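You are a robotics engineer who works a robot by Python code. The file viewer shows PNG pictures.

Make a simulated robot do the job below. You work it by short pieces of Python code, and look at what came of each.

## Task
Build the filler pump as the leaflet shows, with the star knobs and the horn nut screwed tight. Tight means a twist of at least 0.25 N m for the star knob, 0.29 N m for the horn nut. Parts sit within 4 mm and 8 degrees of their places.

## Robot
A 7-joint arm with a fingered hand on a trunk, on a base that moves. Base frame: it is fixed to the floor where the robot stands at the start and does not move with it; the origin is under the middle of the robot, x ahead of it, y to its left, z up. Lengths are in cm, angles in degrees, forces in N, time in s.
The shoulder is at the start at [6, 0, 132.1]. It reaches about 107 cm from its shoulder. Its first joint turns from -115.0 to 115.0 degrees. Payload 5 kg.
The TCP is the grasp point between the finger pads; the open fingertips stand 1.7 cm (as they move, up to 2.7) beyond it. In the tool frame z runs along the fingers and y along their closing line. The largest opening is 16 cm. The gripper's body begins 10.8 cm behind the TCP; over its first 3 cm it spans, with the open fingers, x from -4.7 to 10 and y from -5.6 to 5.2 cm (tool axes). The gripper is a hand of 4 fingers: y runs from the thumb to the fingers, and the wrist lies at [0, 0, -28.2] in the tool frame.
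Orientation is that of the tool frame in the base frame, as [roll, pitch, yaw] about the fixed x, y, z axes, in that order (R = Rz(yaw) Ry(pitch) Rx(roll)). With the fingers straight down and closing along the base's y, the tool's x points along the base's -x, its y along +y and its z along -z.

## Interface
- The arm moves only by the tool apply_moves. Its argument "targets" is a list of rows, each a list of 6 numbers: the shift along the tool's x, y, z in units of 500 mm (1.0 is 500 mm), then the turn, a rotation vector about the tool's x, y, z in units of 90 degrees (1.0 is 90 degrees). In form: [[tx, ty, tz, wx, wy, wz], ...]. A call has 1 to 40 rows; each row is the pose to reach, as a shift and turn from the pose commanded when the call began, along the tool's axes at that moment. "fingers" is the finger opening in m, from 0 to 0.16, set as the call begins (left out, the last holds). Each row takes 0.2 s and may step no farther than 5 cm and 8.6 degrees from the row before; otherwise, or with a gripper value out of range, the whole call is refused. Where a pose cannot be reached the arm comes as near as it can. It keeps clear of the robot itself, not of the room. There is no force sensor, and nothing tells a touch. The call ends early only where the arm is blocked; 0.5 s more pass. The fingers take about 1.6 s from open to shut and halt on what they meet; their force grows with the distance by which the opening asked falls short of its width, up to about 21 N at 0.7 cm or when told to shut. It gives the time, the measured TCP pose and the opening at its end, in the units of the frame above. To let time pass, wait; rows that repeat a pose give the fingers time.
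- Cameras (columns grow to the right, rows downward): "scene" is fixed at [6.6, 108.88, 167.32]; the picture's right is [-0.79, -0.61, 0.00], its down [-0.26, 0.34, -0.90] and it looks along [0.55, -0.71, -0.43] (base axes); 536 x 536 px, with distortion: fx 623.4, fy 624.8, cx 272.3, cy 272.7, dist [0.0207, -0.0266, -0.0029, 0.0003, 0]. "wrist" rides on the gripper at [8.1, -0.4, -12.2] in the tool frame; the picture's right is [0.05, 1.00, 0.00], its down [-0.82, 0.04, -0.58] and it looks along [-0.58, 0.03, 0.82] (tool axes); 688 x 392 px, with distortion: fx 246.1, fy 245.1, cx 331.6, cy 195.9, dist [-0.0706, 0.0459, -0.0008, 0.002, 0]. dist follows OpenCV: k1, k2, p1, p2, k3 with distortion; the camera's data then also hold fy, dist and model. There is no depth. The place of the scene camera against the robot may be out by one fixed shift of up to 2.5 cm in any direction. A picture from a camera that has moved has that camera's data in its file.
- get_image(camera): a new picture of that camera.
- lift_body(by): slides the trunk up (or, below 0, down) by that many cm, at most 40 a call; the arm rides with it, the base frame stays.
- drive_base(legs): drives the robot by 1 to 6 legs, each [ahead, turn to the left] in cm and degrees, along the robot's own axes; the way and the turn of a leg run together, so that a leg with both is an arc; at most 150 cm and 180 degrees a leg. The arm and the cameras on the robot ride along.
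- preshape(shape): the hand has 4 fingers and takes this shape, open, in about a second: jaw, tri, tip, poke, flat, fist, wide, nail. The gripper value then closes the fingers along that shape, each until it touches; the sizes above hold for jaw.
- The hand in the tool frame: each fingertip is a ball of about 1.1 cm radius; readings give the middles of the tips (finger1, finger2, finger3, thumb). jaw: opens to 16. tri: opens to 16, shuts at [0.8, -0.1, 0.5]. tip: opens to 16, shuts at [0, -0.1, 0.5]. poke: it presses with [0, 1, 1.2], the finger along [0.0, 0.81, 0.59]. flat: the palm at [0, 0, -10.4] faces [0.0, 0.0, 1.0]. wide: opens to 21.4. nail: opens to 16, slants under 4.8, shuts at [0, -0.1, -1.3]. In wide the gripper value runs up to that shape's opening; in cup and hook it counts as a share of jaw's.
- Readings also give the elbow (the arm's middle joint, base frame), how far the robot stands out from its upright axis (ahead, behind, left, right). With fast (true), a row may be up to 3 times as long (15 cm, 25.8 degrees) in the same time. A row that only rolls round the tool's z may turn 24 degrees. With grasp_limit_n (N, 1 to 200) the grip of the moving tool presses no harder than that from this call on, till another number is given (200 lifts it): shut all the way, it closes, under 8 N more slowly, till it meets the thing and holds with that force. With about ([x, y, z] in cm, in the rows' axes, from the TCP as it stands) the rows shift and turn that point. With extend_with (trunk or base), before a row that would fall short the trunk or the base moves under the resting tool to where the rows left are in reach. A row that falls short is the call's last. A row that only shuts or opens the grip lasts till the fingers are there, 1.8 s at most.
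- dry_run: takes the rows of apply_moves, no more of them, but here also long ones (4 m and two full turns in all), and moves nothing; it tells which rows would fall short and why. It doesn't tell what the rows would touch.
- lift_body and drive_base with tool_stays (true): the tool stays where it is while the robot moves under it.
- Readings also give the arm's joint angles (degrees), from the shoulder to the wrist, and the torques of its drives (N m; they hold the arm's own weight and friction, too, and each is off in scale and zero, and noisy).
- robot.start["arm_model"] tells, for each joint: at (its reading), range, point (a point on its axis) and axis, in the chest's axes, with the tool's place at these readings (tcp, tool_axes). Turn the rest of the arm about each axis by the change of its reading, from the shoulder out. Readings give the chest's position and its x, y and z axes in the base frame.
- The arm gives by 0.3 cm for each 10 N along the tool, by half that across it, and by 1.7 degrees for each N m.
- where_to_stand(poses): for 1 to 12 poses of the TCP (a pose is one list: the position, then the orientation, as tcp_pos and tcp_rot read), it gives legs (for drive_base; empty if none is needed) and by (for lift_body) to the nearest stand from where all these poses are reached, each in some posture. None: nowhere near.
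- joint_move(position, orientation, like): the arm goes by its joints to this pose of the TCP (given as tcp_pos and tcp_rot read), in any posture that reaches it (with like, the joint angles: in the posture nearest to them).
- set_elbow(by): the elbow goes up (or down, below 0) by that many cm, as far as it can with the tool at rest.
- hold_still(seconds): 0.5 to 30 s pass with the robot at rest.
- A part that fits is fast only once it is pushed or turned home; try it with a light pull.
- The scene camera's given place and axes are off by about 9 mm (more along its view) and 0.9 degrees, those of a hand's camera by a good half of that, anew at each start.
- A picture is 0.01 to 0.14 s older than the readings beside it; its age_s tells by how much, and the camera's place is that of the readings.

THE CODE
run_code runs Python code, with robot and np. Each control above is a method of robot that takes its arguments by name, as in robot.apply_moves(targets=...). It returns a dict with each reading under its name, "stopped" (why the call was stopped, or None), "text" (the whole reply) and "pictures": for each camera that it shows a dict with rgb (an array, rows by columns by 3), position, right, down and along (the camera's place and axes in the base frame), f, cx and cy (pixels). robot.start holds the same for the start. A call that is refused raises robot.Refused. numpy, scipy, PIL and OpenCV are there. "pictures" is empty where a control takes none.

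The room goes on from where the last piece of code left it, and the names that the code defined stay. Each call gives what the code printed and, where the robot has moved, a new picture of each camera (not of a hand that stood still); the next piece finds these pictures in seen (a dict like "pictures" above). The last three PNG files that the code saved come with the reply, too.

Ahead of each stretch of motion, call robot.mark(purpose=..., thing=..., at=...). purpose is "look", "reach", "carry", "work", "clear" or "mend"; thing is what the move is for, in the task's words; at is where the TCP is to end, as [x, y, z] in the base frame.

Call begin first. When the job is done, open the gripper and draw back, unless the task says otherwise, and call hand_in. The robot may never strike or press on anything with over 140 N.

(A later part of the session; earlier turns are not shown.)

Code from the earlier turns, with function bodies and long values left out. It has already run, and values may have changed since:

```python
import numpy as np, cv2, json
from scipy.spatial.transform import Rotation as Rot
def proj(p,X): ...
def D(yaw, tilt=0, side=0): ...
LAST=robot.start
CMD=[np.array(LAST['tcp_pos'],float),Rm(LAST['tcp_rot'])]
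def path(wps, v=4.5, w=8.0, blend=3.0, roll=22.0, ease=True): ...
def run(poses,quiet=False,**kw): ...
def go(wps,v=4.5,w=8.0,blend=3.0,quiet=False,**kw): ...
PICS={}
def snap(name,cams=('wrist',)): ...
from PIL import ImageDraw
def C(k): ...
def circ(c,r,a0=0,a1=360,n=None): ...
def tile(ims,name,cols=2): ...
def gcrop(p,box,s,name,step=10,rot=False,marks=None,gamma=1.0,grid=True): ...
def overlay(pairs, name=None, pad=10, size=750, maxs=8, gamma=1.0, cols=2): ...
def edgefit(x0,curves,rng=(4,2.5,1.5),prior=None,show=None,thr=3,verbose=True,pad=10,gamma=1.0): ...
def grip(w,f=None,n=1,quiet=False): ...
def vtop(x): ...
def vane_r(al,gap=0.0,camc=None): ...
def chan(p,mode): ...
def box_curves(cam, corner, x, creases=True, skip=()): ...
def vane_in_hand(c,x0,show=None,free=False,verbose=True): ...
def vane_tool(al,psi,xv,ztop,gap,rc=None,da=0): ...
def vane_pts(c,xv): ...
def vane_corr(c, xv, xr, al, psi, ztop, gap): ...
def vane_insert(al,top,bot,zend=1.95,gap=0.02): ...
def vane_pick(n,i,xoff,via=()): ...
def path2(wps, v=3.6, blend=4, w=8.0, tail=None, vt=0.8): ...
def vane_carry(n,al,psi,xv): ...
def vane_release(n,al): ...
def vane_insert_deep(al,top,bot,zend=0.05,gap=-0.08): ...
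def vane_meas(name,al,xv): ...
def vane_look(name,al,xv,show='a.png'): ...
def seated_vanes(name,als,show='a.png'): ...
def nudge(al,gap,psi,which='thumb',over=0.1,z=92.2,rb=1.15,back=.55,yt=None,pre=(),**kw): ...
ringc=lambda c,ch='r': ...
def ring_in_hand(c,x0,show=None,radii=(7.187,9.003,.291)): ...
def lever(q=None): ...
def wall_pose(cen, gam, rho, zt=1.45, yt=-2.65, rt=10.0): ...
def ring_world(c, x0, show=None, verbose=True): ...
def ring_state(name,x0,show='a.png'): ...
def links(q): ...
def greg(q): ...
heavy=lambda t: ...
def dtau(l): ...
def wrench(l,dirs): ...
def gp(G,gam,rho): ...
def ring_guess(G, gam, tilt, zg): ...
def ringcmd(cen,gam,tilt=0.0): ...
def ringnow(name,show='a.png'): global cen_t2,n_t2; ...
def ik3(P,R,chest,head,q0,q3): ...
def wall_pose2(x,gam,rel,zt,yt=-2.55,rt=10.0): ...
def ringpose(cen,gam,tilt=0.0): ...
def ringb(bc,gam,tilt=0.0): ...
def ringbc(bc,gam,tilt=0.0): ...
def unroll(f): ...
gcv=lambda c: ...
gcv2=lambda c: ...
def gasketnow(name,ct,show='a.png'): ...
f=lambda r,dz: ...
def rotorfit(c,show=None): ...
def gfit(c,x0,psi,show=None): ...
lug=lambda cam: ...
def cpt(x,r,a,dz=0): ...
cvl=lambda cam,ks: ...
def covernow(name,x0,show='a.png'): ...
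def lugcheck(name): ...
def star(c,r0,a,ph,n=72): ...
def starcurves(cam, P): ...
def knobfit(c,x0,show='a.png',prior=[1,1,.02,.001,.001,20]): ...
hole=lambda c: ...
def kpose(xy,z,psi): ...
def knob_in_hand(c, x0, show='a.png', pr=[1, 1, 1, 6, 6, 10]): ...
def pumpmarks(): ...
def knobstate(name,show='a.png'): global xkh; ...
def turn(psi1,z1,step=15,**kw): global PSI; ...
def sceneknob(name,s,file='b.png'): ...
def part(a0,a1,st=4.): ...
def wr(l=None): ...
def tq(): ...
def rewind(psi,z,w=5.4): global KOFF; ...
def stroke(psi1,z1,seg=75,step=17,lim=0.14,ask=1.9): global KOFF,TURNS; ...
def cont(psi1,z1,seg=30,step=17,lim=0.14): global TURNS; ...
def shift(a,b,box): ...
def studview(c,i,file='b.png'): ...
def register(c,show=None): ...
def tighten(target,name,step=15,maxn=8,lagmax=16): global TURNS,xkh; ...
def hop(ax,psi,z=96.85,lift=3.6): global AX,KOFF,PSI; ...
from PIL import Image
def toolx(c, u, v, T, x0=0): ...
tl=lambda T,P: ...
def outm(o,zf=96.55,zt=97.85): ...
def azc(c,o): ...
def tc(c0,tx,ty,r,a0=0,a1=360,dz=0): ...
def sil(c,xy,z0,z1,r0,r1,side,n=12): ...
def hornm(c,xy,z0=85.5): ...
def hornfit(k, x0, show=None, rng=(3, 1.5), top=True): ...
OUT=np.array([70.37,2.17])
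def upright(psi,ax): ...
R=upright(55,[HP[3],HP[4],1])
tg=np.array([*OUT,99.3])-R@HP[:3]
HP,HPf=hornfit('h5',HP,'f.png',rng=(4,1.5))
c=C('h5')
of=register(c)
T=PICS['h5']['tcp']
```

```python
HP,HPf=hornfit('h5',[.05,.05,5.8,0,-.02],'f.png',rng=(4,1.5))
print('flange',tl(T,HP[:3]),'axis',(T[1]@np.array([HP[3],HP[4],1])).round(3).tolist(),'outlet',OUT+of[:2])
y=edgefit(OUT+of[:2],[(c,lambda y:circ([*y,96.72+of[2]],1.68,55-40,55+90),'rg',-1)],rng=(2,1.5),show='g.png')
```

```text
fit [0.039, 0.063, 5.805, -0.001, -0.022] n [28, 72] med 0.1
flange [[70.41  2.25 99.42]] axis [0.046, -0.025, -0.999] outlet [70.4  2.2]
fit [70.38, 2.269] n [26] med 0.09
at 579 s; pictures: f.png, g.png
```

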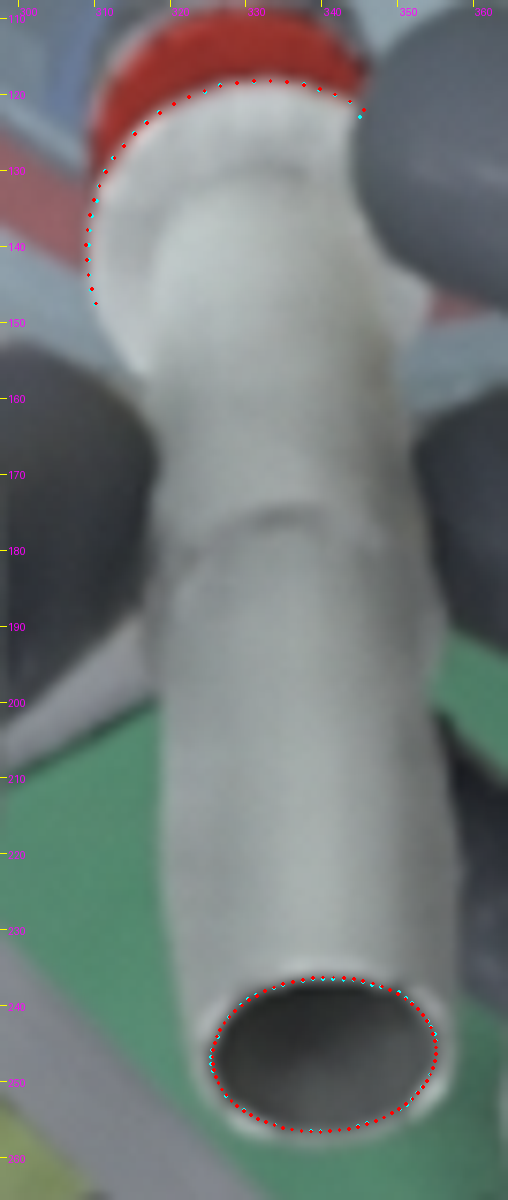

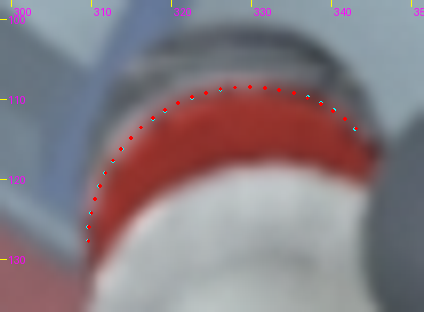

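```python
def aim(k,HP,target,psi,ax=None):
    # command pose that brings the held part's point HP[:3] to target (in picture k's measured frame), upright
    T=PICS[k]['tcp'];p0,R0=PICS[k]['cmd']
    Rn=upright(psi,[HP[3],HP[4],1] if ax is None else ax)
    return np.array(target)-Rn@HP[:3]+(p0-T[0]),Rn
p,R=aim('h5',HP,[70.39,2.23,98.25],55)
go([(p,R)],v=.5,w=1.5,blend=.3)
print(LAST['fingertips'])
def horncheck(k):
    global HP
    snap(k);HP,_=hornfit(k,HP,None,rng=(8,4,1.5));c=C(k);of=register(c);T=PICS[k]['tcp']
    y=edgefit(OUT+of[:2],[(c,lambda y:circ([*y,96.72+of[2]],1.68,55-30,55+70),'rg',-1)],rng=(2,1.5))
    print('flange',tl(T,HP[:3]),'axis',(T[1]@np.array([HP[3],HP[4],1])).round(3).tolist(),'outlet',OUT+of[:2],y,'dz',of[2].round(2),'F',wr()[0])
    gcrop(PICS[k],(270,90,400,270),6,'g.png',gamma=1.3,marks=[proj(c,_(HP,.25,1.77))[::2],proj(c,_(HP,11.05,.6))[::3]]);return y
y=horncheck('h6')
```

```text
t 580.5 tcp [ 70.36   2.   104.08] rot [178.7  -0.2  55.1] err [ 0.03 -0.11  0.12] [ 0.09 -0.12  0.1 ] w 1.58 stop None
   q [-58.  20. -46. 101.  -6.  75.  17.] tq [  0.39 -20.36  -3.14 -12.66  -0.3   -0.22   0.05] chest [14.83, -11.72, 110.03]
[[3.03, 1.49, 0.4], [0.02, 1.99, 0.68], [-2.95, 1.31, 0.4], [-0.02, -1.98, 0.44]]
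fit [0.108, -0.023, 5.789, 0.002, -0.022] n [28, 72] med 0.1
fit [0.121, -0.079, 0.157] n [32, 25, 37, 53] med 0.32
fit [70.471, 2.156] n [20] med 0.1
flange [[70.52  2.04 98.29]] axis [0.004, 0.004, -1.0] outlet [70.49  2.09] [70.47  2.16] dz 0.16 F [-0.06  0.26 -0.74 -0.05]
at 580 s; pictures: scene, wrist, g.png
```

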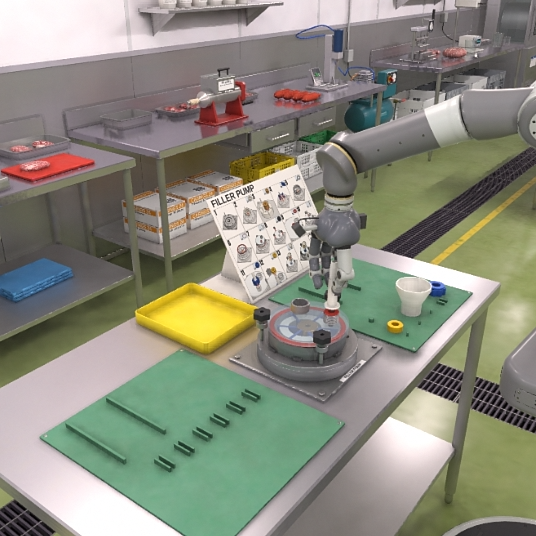

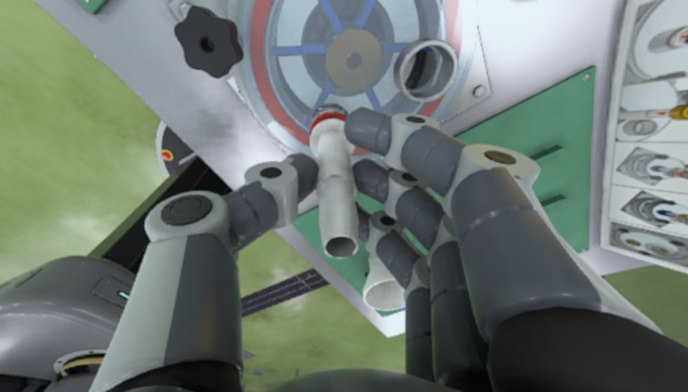

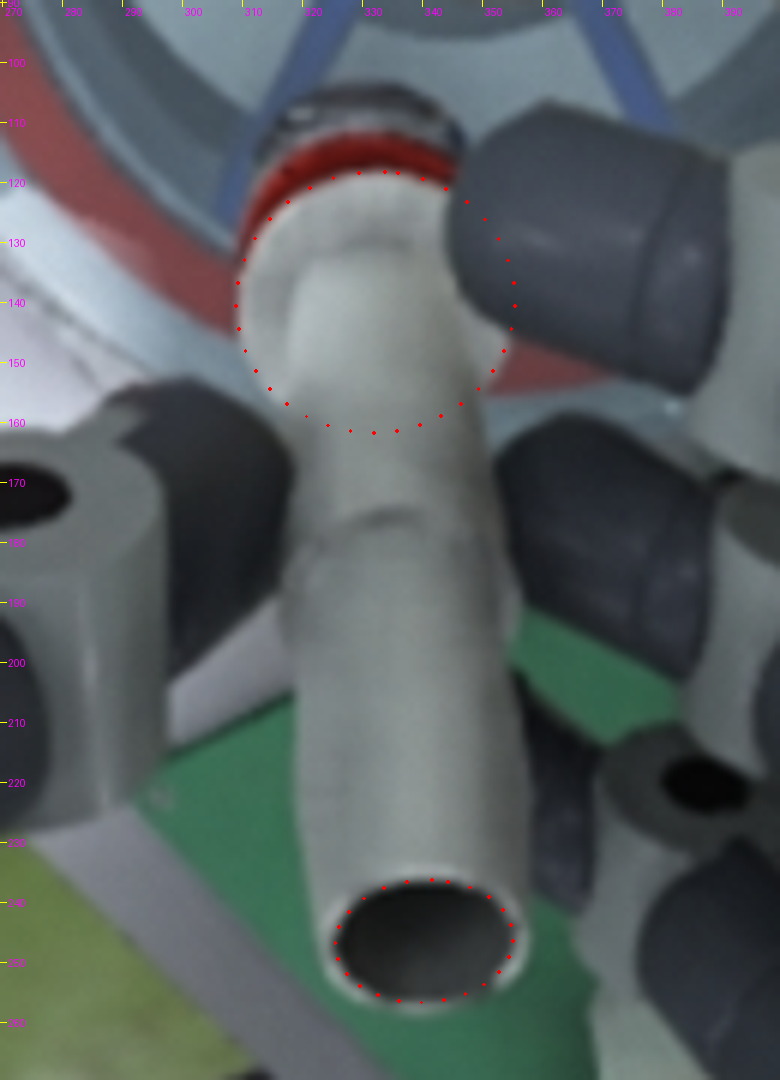

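```python
p=CMD[0]+np.array([-.03,.07,0])
run([(p-np.array([0,0,d]),R) for d in (.3,.65,1.0)])
print(LAST['fingertips'])
y=horncheck('h7')
```

```text
t 581.4 tcp [ 70.2    2.26 102.92] rot [178.7  -0.2  55.1] err [-0.1   0.08 -0.04] [ 0.09 -0.12  0.1 ] w 1.58 stop None
   q [-58.  21. -45. 102.  -5.  74.  18.] tq [  0.68 -21.47  -3.38 -12.63  -0.38  -0.21   0.01] chest [14.83, -11.71, 110.03]
[[3.03, 1.49, 0.4], [0.02, 1.99, 0.68], [-2.95, 1.31, 0.4], [-0.02, -1.98, 0.44]]
fit [0.041, 0.047, 5.787, 0.001, -0.019] n [28, 72] med 0.1
fit [0.022, -0.02, 0.091] n [27, 27, 32, 54] med 0.3
fit [70.377, 2.309] n [20] med 0.28
flange [[70.38  2.21 97.14]] axis [0.006, 0.002, -1.0] outlet [70.39  2.15] [70.38  2.31] dz 0.09 F [-0.58 -0.2   0.84 -0.01]
at 582 s; pictures: scene, wrist, g.png
```

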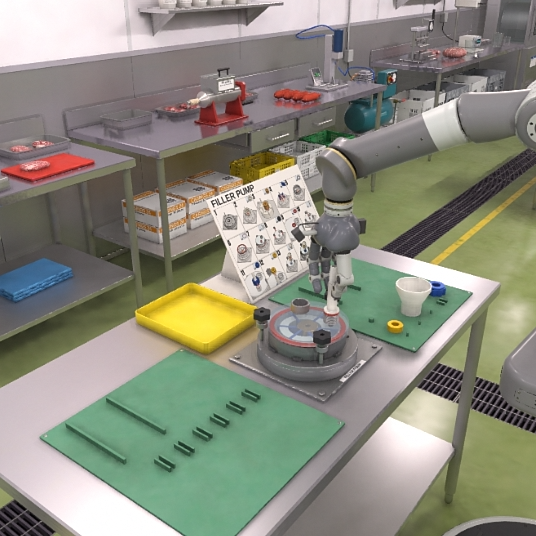

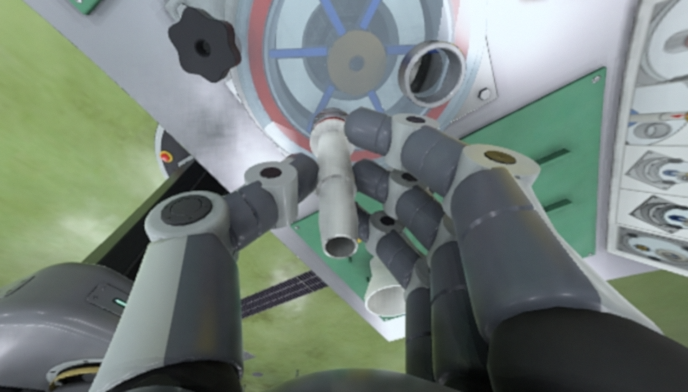

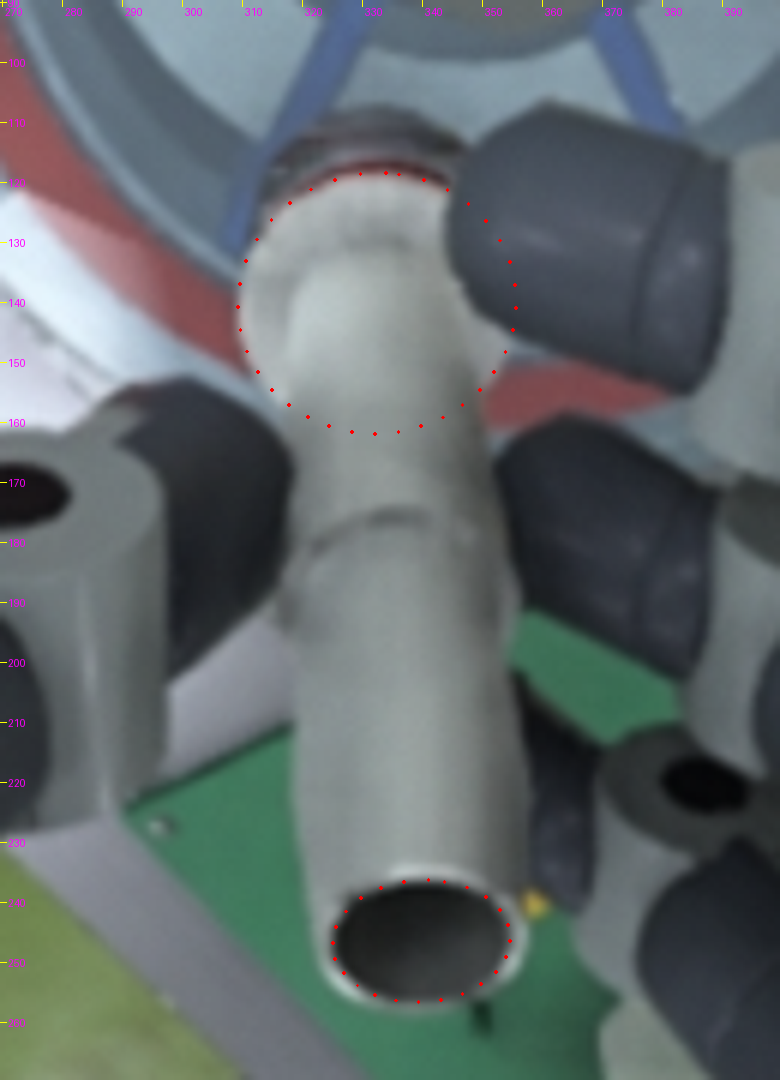

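```python
p=CMD[0].copy()
run([(p-np.array([0,0,d]),R) for d in (.3,.6)])
print(LAST['fingertips'])
y=horncheck('h8')
```

```text
t 582.3 tcp [ 70.4    2.28 102.73] rot [178.7  -0.3  55.1] err [0.1  0.1  0.37] [ 0.17 -0.18  0.1 ] w 1.59 stop None
   q [-58.  21. -45. 102.  -4.  73.  18.] tq [  0.84 -18.99  -2.95 -10.99  -0.52   0.     0.  ] chest [14.8, -11.72, 110.04]
[[3.03, 1.49, 0.4], [0.02, 1.99, 0.68], [-2.95, 1.31, 0.4], [-0.02, -1.98, 0.44]]
fit [-0.022, 0.041, 5.791, -0.002, -0.023] n [28, 72] med 0.1
fit [0.16, 0.027, 0.112] n [26, 27, 35, 53] med 0.29
fit [70.559, 2.343] n [20] med 0.23
flange [[70.55  2.19 96.94]] axis [0.002, 0.002, -1.0] outlet [70.53  2.2 ] [70.56  2.34] dz 0.11 F [-1.07 -0.6  -3.54 -0.  ]
at 582 s; pictures: scene, wrist, g.png
```

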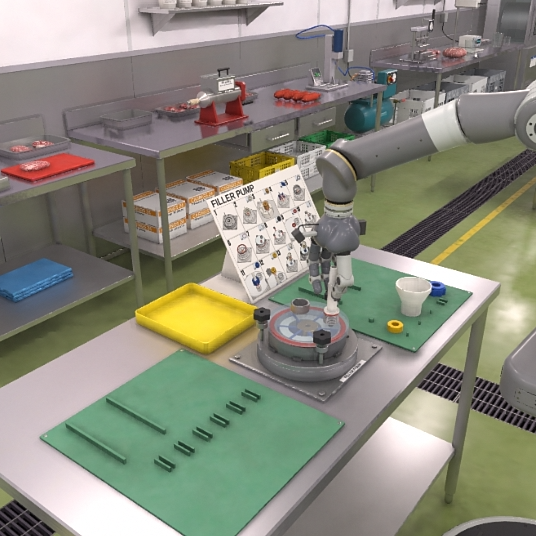

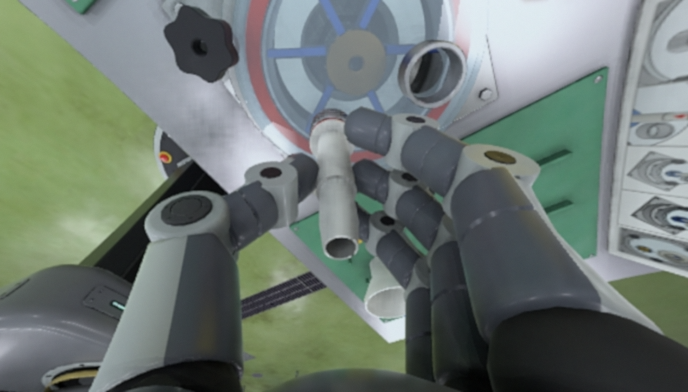

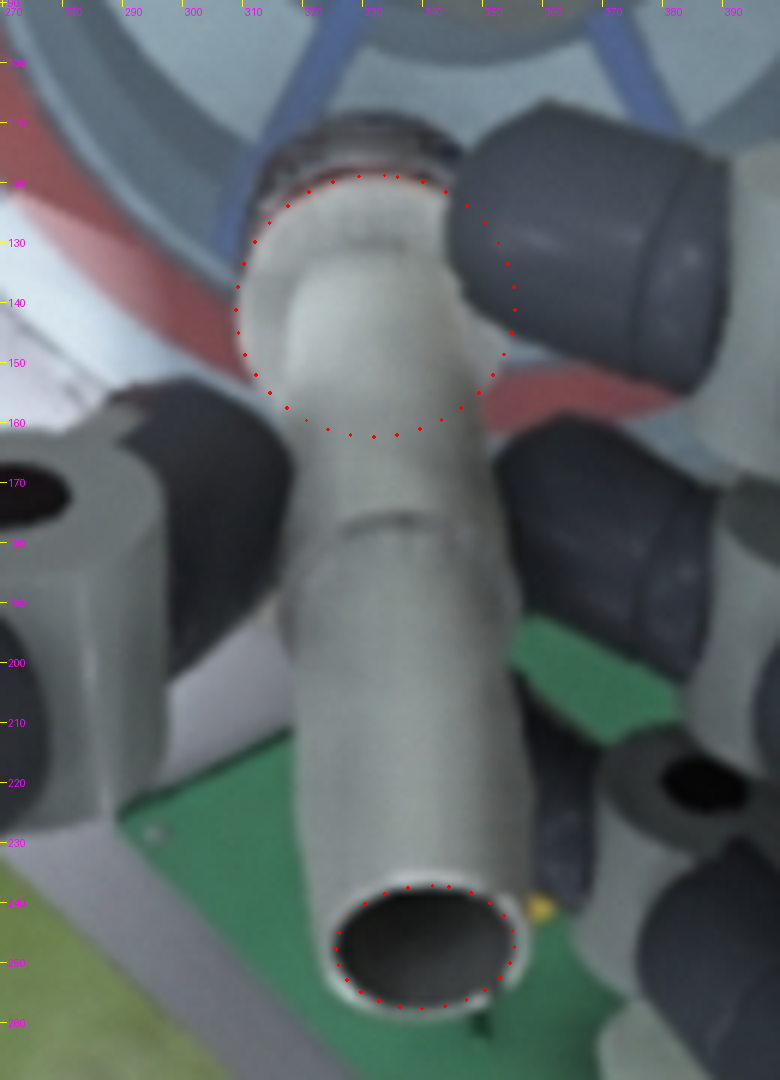

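```python
NT=np.array([63.07,-41.23,87.96]);prs=[]
for k in PICS:
    if k.endswith('_s') or k=='sc': continue
    try: cc=C(k)
    except Exception as e: continue
    v=NT-cc['position']
    if v@np.array(cc['along'])<.5*np.linalg.norm(v): continue
    u=proj(cc,NT[None]+[1.9,0,0])[0].astype(int)
    if 10<u[0]<678 and 10<u[1]<382:
        u0=proj(cc,NT[None])[0].astype(int);s=int(246*3.2/np.linalg.norm(v))
        p=cc['rgb'][max(0,u0[1]-s):u0[1]+s,max(0,u0[0]-s):u0[0]+s].astype(int)
        n=((p[...,2]-p[...,0]>45)&(p[...,2]-p[...,1]>25)).sum()
        if n>150: prs.append((n,k,np.linalg.norm(v).round(1)))
prs.sort(reverse=True);print(prs[:14])
overlay([(C(k),[circ(NT,2.9,n=12),circ(NT,1.15,n=8),circ([*NT[:2],85.5],2.9,n=12)]) for _,k,_ in prs[:6]],'f.png',cols=3,size=500,maxs=12,gamma=.7)
```

```text
[(np.int64(3658), 'k2a', np.float64(21.8)), (np.int64(1008), 'k1t', np.float64(46.0)), (np.int64(829), 's1', np.float64(26.7)), (np.int64(821), 'd2', np.float64(38.2)), (np.int64(648), 'w1', np.float64(54.2)), (np.int64(533), 'cv1', np.float64(41.2)), (np.int64(521), 'k3a', np.float64(21.2)), (np.int64(518), 'cv3', np.float64(40.7)), (np.int64(497), 'w0', np.float64(52.9)), (np.int64(454), 'h1', np.float64(39.9)), (np.int64(264), 's4', np.float64(27.2)), (np.int64(212), 'rw11', np.float64(64.8)), (np.int64(196), 'rw12', np.float64(63.8)), (np.int64(162), 'rw13', np.float64(65.4))]
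at 582 s; pictures: f.png
```

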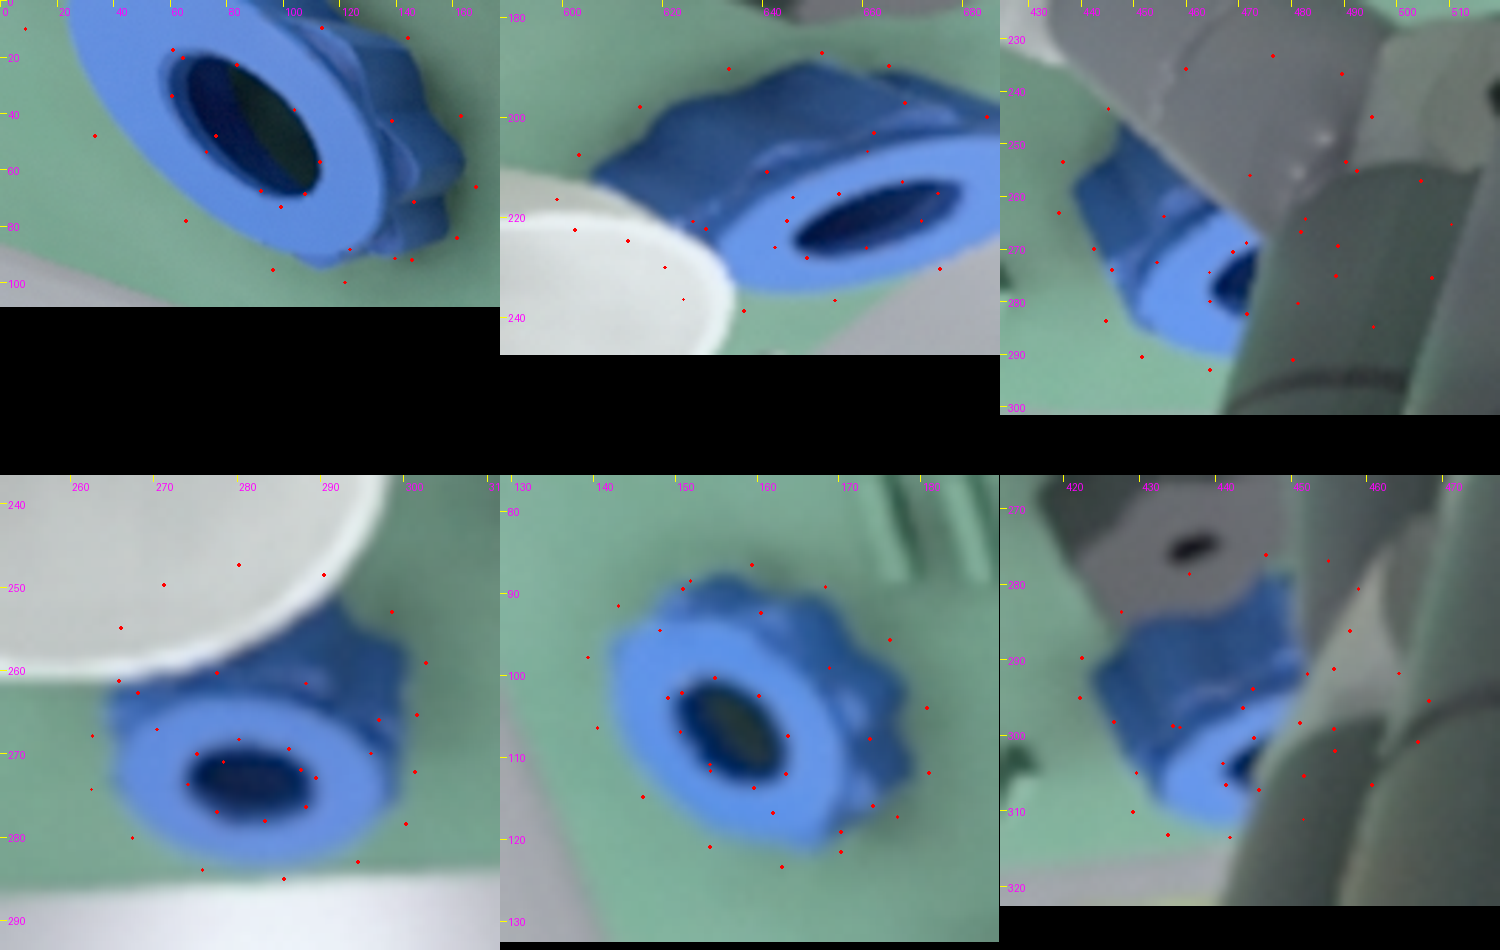

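```python
from scipy.ndimage import map_coordinates
def topview(k,ctr,z,half=4,n=500,gamma=.7):
    cc=C(k);g=np.linspace(-half,half,n);X,Y=np.meshgrid(g,-g)
    P=np.stack([ctr[0]+X,ctr[1]+Y,z+0*X],-1).reshape(-1,3);u=proj(cc,P)
    im=np.stack([map_coordinates(cc['rgb'][...,i].astype(float),[u[:,1],u[:,0]],order=3,mode='constant') for i in range(3)],-1).reshape(n,n,3).clip(0,255)
    im=Image.fromarray((255*(im/255)**gamma).astype(np.uint8));d=ImageDraw.Draw(im)
    for r in (1.2,2.4,2.8):
        for a in range(0,360,15):
            x,y=n/2+r*np.cos(np.radians(a))*n/2/half,n/2-r*np.sin(np.radians(a))*n/2/half;d.ellipse([x-1,y-1,x+1,y+1],fill=(255,0,0) if a%45==0 else (255,255,0))
    return im
cv=[]
for k in ['k2a','w1','d2','k1t']:
    cc=C(k);a=azc(cc,NT)
    cv+=[(cc,lambda x,a=a:circ(x[:3],x[3],a-80,a+80),'b',-1),(cc,lambda x:circ(x[:3],x[4]),'b',1)]
x=edgefit([63.0,-41.25,88.0,2.4,1.2],cv,rng=(3,1.5));NX=x.copy()
tile([topview(k,x,z) for z in (85.55,87.5) for k in ['k2a','w1','k1t']],'f.png',3)
```

```text
fit [63.123, -41.207, 88.049, 2.328, 1.151] n [25, 72, 32, 72, 32, 72, 23, 43] med 0.28
at 582 s; pictures: f.png
```

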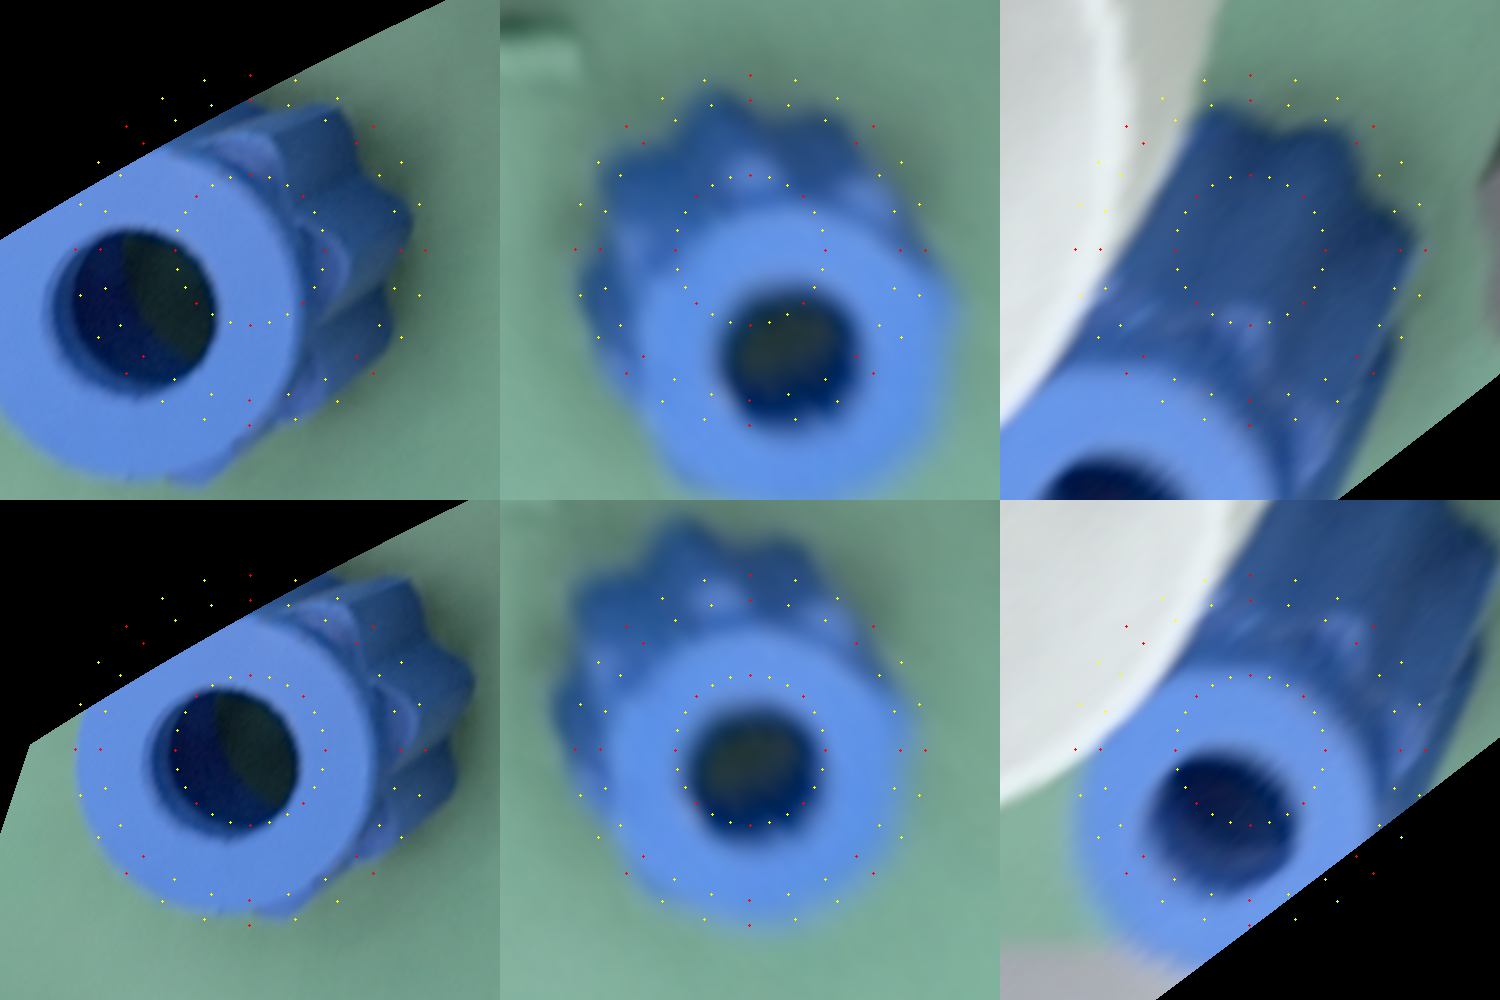

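```python
print([j['range'] for j in robot.start['arm_model']['joints']] if 'joints' in robot.start['arm_model'] else robot.start['arm_model'].keys())
robot.mark(purpose='clear',thing='horn',at=[70.3,2.2,111.5])
grip(4.6,200,n=1,quiet=True)
snap('h9')
p=CMD[0].copy();NT=NX[:3].copy();R=D(125.5)
ps=path([([70.37,2.17,112.3],D(55)),([66.5,-22,108],D(95)),([*NT[:2],102],R),([*NT[:2],93.0],R)],v=4.0,blend=4)
i=next(i for i,q in enumerate(ps) if q[0][2]>111)+1
print(i,len(ps))
run(ps[:i],quiet=True);snap('h10',('wrist','scene'))
gcrop(PICS['h10'],(280,70,390,230),6,'g.png',gamma=1.3)
REST=ps[i:]
```

```text
dict_keys(['at', 'range', 'point', 'axis', 'slides', 'tcp', 'tool_axes'])
   tips [[3.03, 3.37, 0.54], [0.01, 3.32, 0.61], [-2.97, 3.27, 0.68], [-0.01, -3.66, 0.4]]
3 18
at 585 s; pictures: scene, wrist, g.png
```

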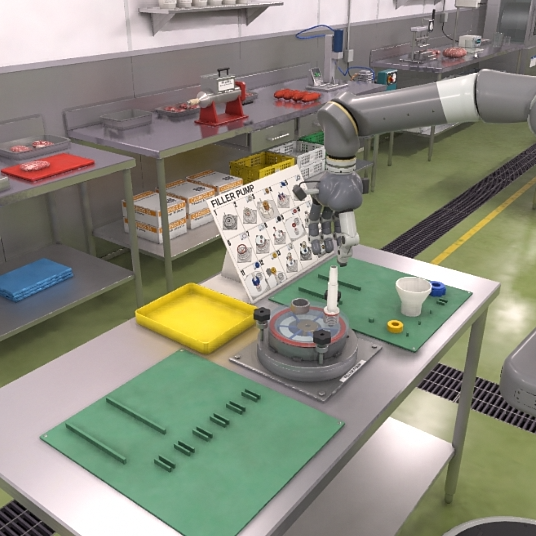

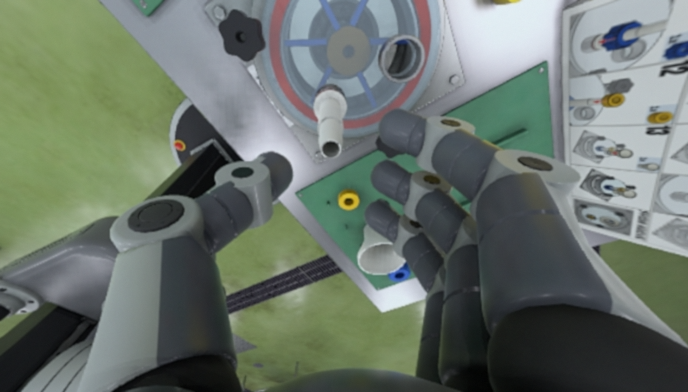

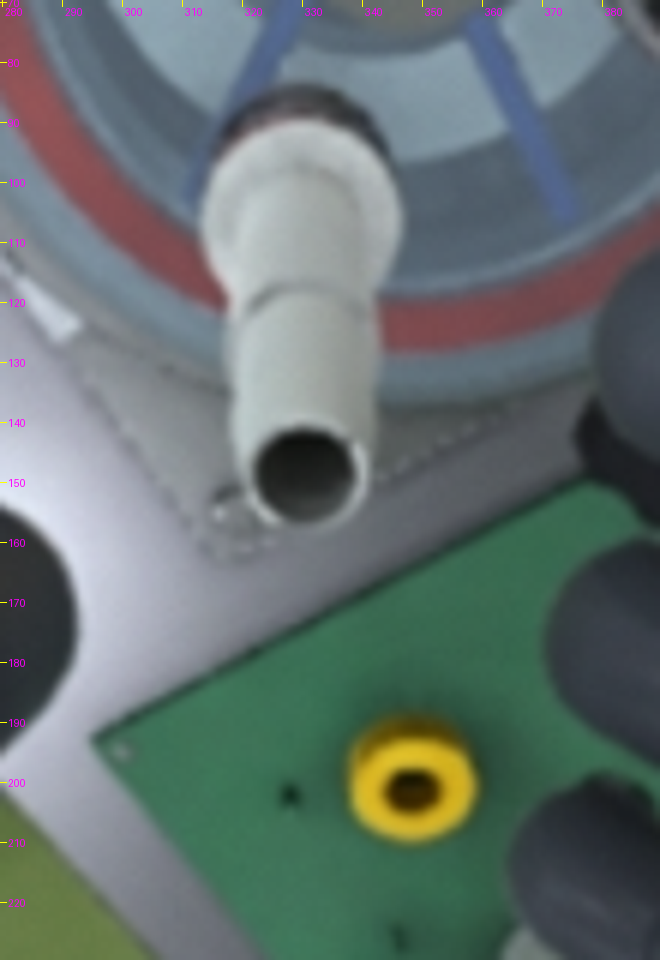

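```python
print(robot.start['arm_model']['range'])
cv=[]
for k in ['h9','h10']:
    cc=C(k);of=register(cc)
    cv+=[(cc,lambda x,of=of:circ(x[:3]+of,x[3]),'lum',1),(cc,lambda x,of=of:circ(np.array([x[4],x[5],97.05])+of,1.77,55-100,55+100),'lum',-1)]
HT=edgefit([70.37,2.17,107.85,.595,70.37,2.17],cv,rng=(5,3,1.5))
robot.mark(purpose='reach',thing='horn nut',at=[63.1,-41.2,87.8])
run(path([([66.5,-22,108],D(90)),([*NT[:2],102],R),([*NT[:2],92.0],R)],v=4.0,blend=4),fingers=0.068)
print(LAST['fingertips'])
snap('u1',('wrist','scene'));c=C('u1');a=azc(c,NT)
x=edgefit(NX,[(c,lambda x:circ(x[:3],x[3],a-80,a+80),'b',-1),(c,lambda x:circ(x[:3],x[4]),'b',1)],prior=[1,1,.03,.1,.1],rng=(3,1.5),show='f.png')
tile([topview('u1',x,z) for z in (85.55,87.5,88.05)],'g.png',3)
```

```text
[[-112.0, 112.0], [-18.0, 155.0], [-147.0, 147.0], [2.0, 147.0], [-164.0, 164.0], [-164.0, 164.0], [-172.0, 172.0]]
fit [-0.037, 0.026, 0.003] n [30, 28, 39, 52] med 0.33
fit [0.044, -0.003, 0.01] n [41, 39, 43, 55] med 0.21
fit [70.359, 2.115, 107.89, 0.595, 70.358, 2.112] n [72, 40, 72, 40] med 0.11
t 588.2 tcp [ 63.21 -41.24  92.15] rot [179.9   0.  125.6] err [ 0.09 -0.03  0.15] [ 0.06 -0.08  0.1 ] w 6.7 stop None
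   q [  -3.   30.  -41.  108.    9.   60. -106.] tq [  0.1  -23.62  -4.56 -10.61  -0.24  -0.1    0.03] chest [14.82, -11.74, 110.05]
[[3.03, 4.38, 0.53], [0.05, 4.49, 0.64], [-3.02, 4.42, 0.6], [0.0, -4.6, 0.37]]
fit [63.136, -41.323, 88.049, 2.328, 1.155] n [32, 72] med 0.15
at 588 s; pictures: scene, wrist, f.png, g.png
```

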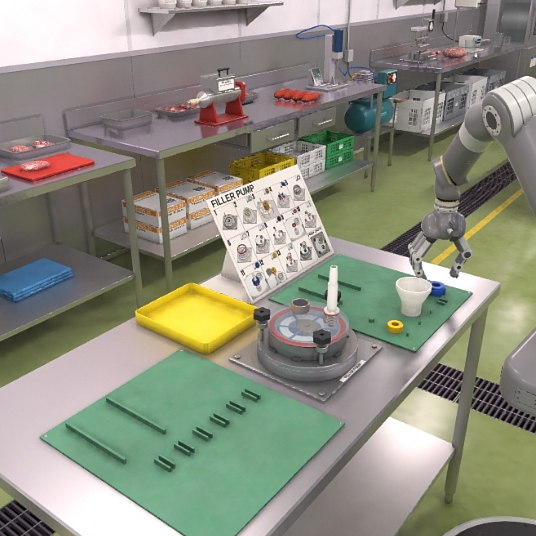

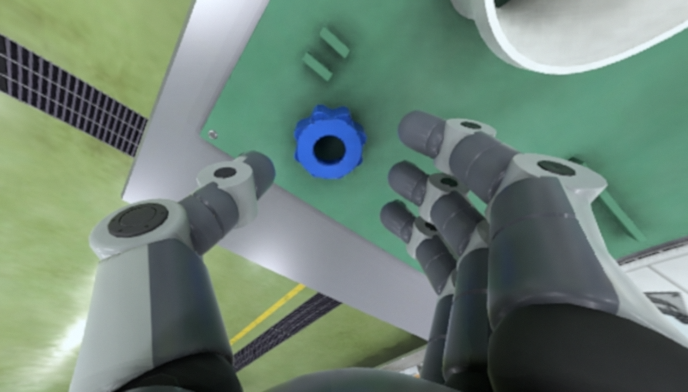

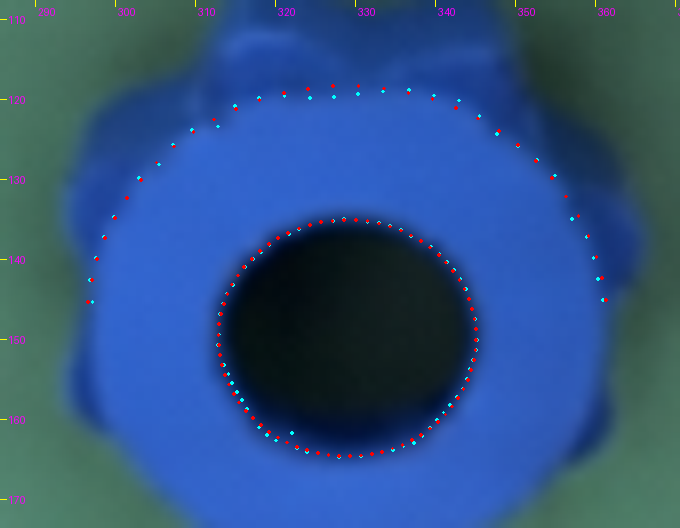

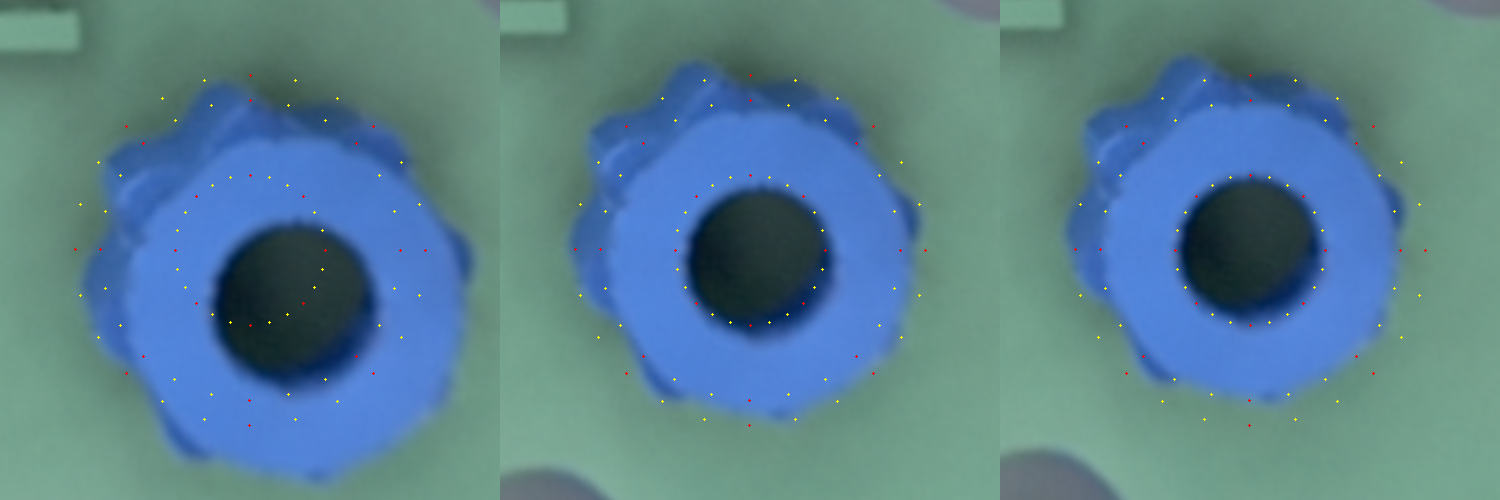

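```python
T=PICS['u1']['tcp'];R=D(124)
tg=np.array([x[0],x[1],87.8])+(CMD[0]-T[0])*np.array([.5,.5,.7])-R@np.array([0,.15,0])
run(path2([(tg+np.array([0,0,1.2]),R),(tg,R)],v=2.0,blend=1.5,vt=.6),fingers=0.06)
def nutfit(k,x0,show=None,rng=(3,1.5),prior=[1,1,1,.1,.1],hole=(0,360)):
    c=C(k);T=PICS[k]['tcp']
    def P(x,h,r,a0=0,a1=360):
        ax=np.array([x[3],x[4],1.]);ax/=np.linalg.norm(ax);e1=np.cross([0,1,0],ax);e1/=np.linalg.norm(e1);e2=-np.cross(ax,e1)
        th=np.radians(np.linspace(a0,a1,max(6,int((a1-a0)/5))))
        return tl(T,np.array(x[:3])-h*ax+r*(np.cos(th)[:,None]*e1+np.sin(th)[:,None]*e2))
    cv=[(c,lambda x:P(x,0,2.33,-30,70),'b',-1),(c,lambda x:P(x,0,2.33,125,235),'br' if False else 'rb',1),(c,lambda x:P(x,0,1.155,*hole),'b',1)]
    return edgefit(x0,cv,prior=prior,rng=rng,show=show),P
snap('u2');NP,_=nutfit('u2',[0,.15,-.25,0,0],'f.png',prior=[1,1,.03,.003,.003]);print(LAST['fingertips'],wr()[0])
```

```text
t 589.5 tcp [ 62.97 -41.35  87.79] rot [-179.9    0.   124.3] err [0.   0.04 0.1 ] [-0.06  0.08  0.3 ] w 6.03 stop None
   q [  -0.   34.  -38.  109.   14.   54. -106.] tq [  0.49 -24.93  -4.87  -9.79  -0.3   -0.07  -0.01] chest [14.84, -11.75, 110.05]
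fit [0.067, 0.128, -0.364, -0.002, -0.0] n [19, 22, 72] med 0.12
[[3.01, 4.12, 0.58], [0.04, 4.09, 0.6], [-2.93, 4.16, 0.63], [-0.07, -4.11, 0.37]] [-0.15 -0.12  1.92  0.  ]
at 589 s; pictures: scene, wrist, f.png
```

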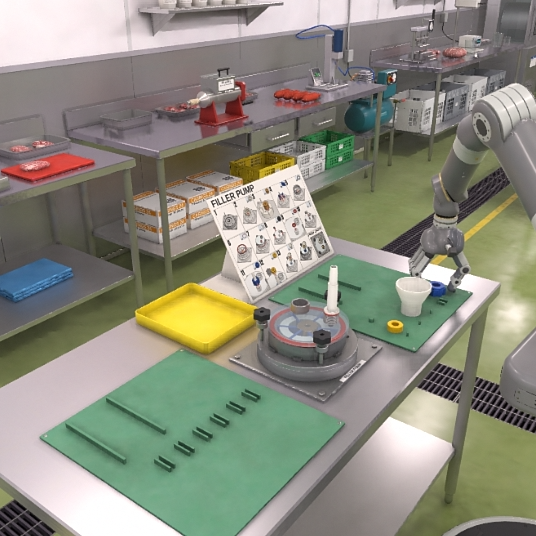

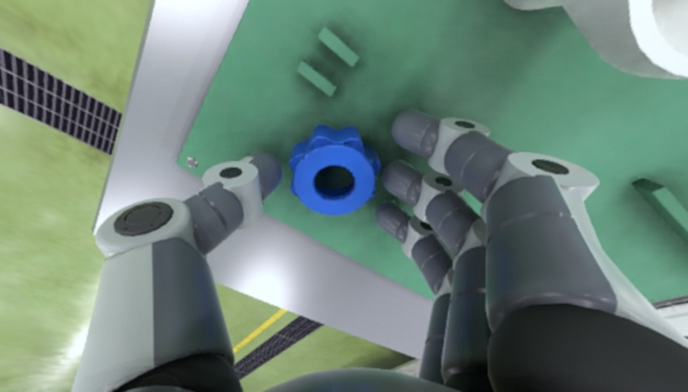

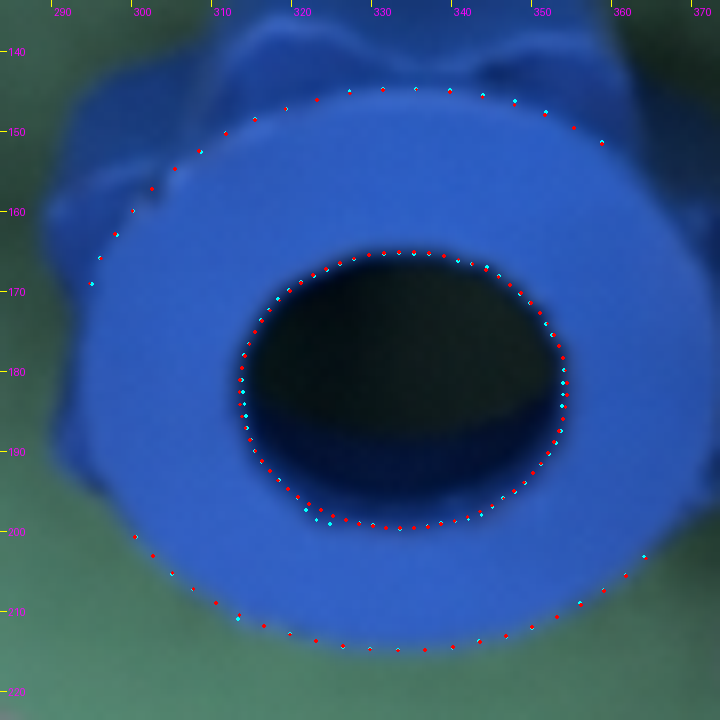

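```python
grip(3.5,200,n=1)
snap('u3');NP,_=nutfit('u3',NP,None,prior=[1,1,.1,.05,.05],rng=(6,3,1.5))
robot.mark(purpose='carry',thing='horn nut',at=[70.4,2.1,98.2])
go([(CMD[0]+np.array([0,0,5]),R)],v=2.2,blend=2.5)
print(LAST['fingertips'])
snap('u4');NP,_=nutfit('u4',NP,'f.png',prior=[1,1,.1,.1,.1],rng=(4,1.5))
gcrop(PICS['u4'],(250,100,430,240),7,'g.png',gamma=.7)
```

```text
t 590.6 tcp [ 62.97 -41.36  87.82] rot [180.    0.  124.3] err [0.   0.03 0.13] [-0.   0.   0.3] w 4.17 stop None
   q [  -0.   34.  -38.  109.   14.   54. -106.] tq [  0.56 -24.26  -4.27  -9.96  -0.27  -0.07  -0.03] chest [14.82, -11.74, 110.05]
   tips [[3.02, 2.41, 0.43], [-0.05, 3.86, 0.72], [-3.0, 2.51, 0.46], [-0.02, -3.15, 0.29]]
fit [0.04, 0.572, -0.374, -0.016, -0.055] n [20, 22, 72] med 0.1
t 591.8 tcp [ 62.83 -41.36  92.72] rot [180.    0.1 124.3] err [-0.14  0.03  0.03] [-0.08 -0.06  0.3 ] w 4.0 stop None
   q [  -3.   29.  -42.  108.    8.   61. -106.] tq [  0.94 -22.7   -4.41 -11.22  -0.42   0.03  -0.05] chest [14.82, -11.74, 110.06]
[[3.02, 2.41, 0.43], [0.0, 3.8, 0.74], [-3.04, 2.38, 0.52], [-0.07, -3.12, 0.36]]
fit [-0.014, 0.454, -0.33, -0.011, -0.02] n [20, 22, 67] med 0.21
at 592 s; pictures: scene, wrist, f.png, g.png
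```

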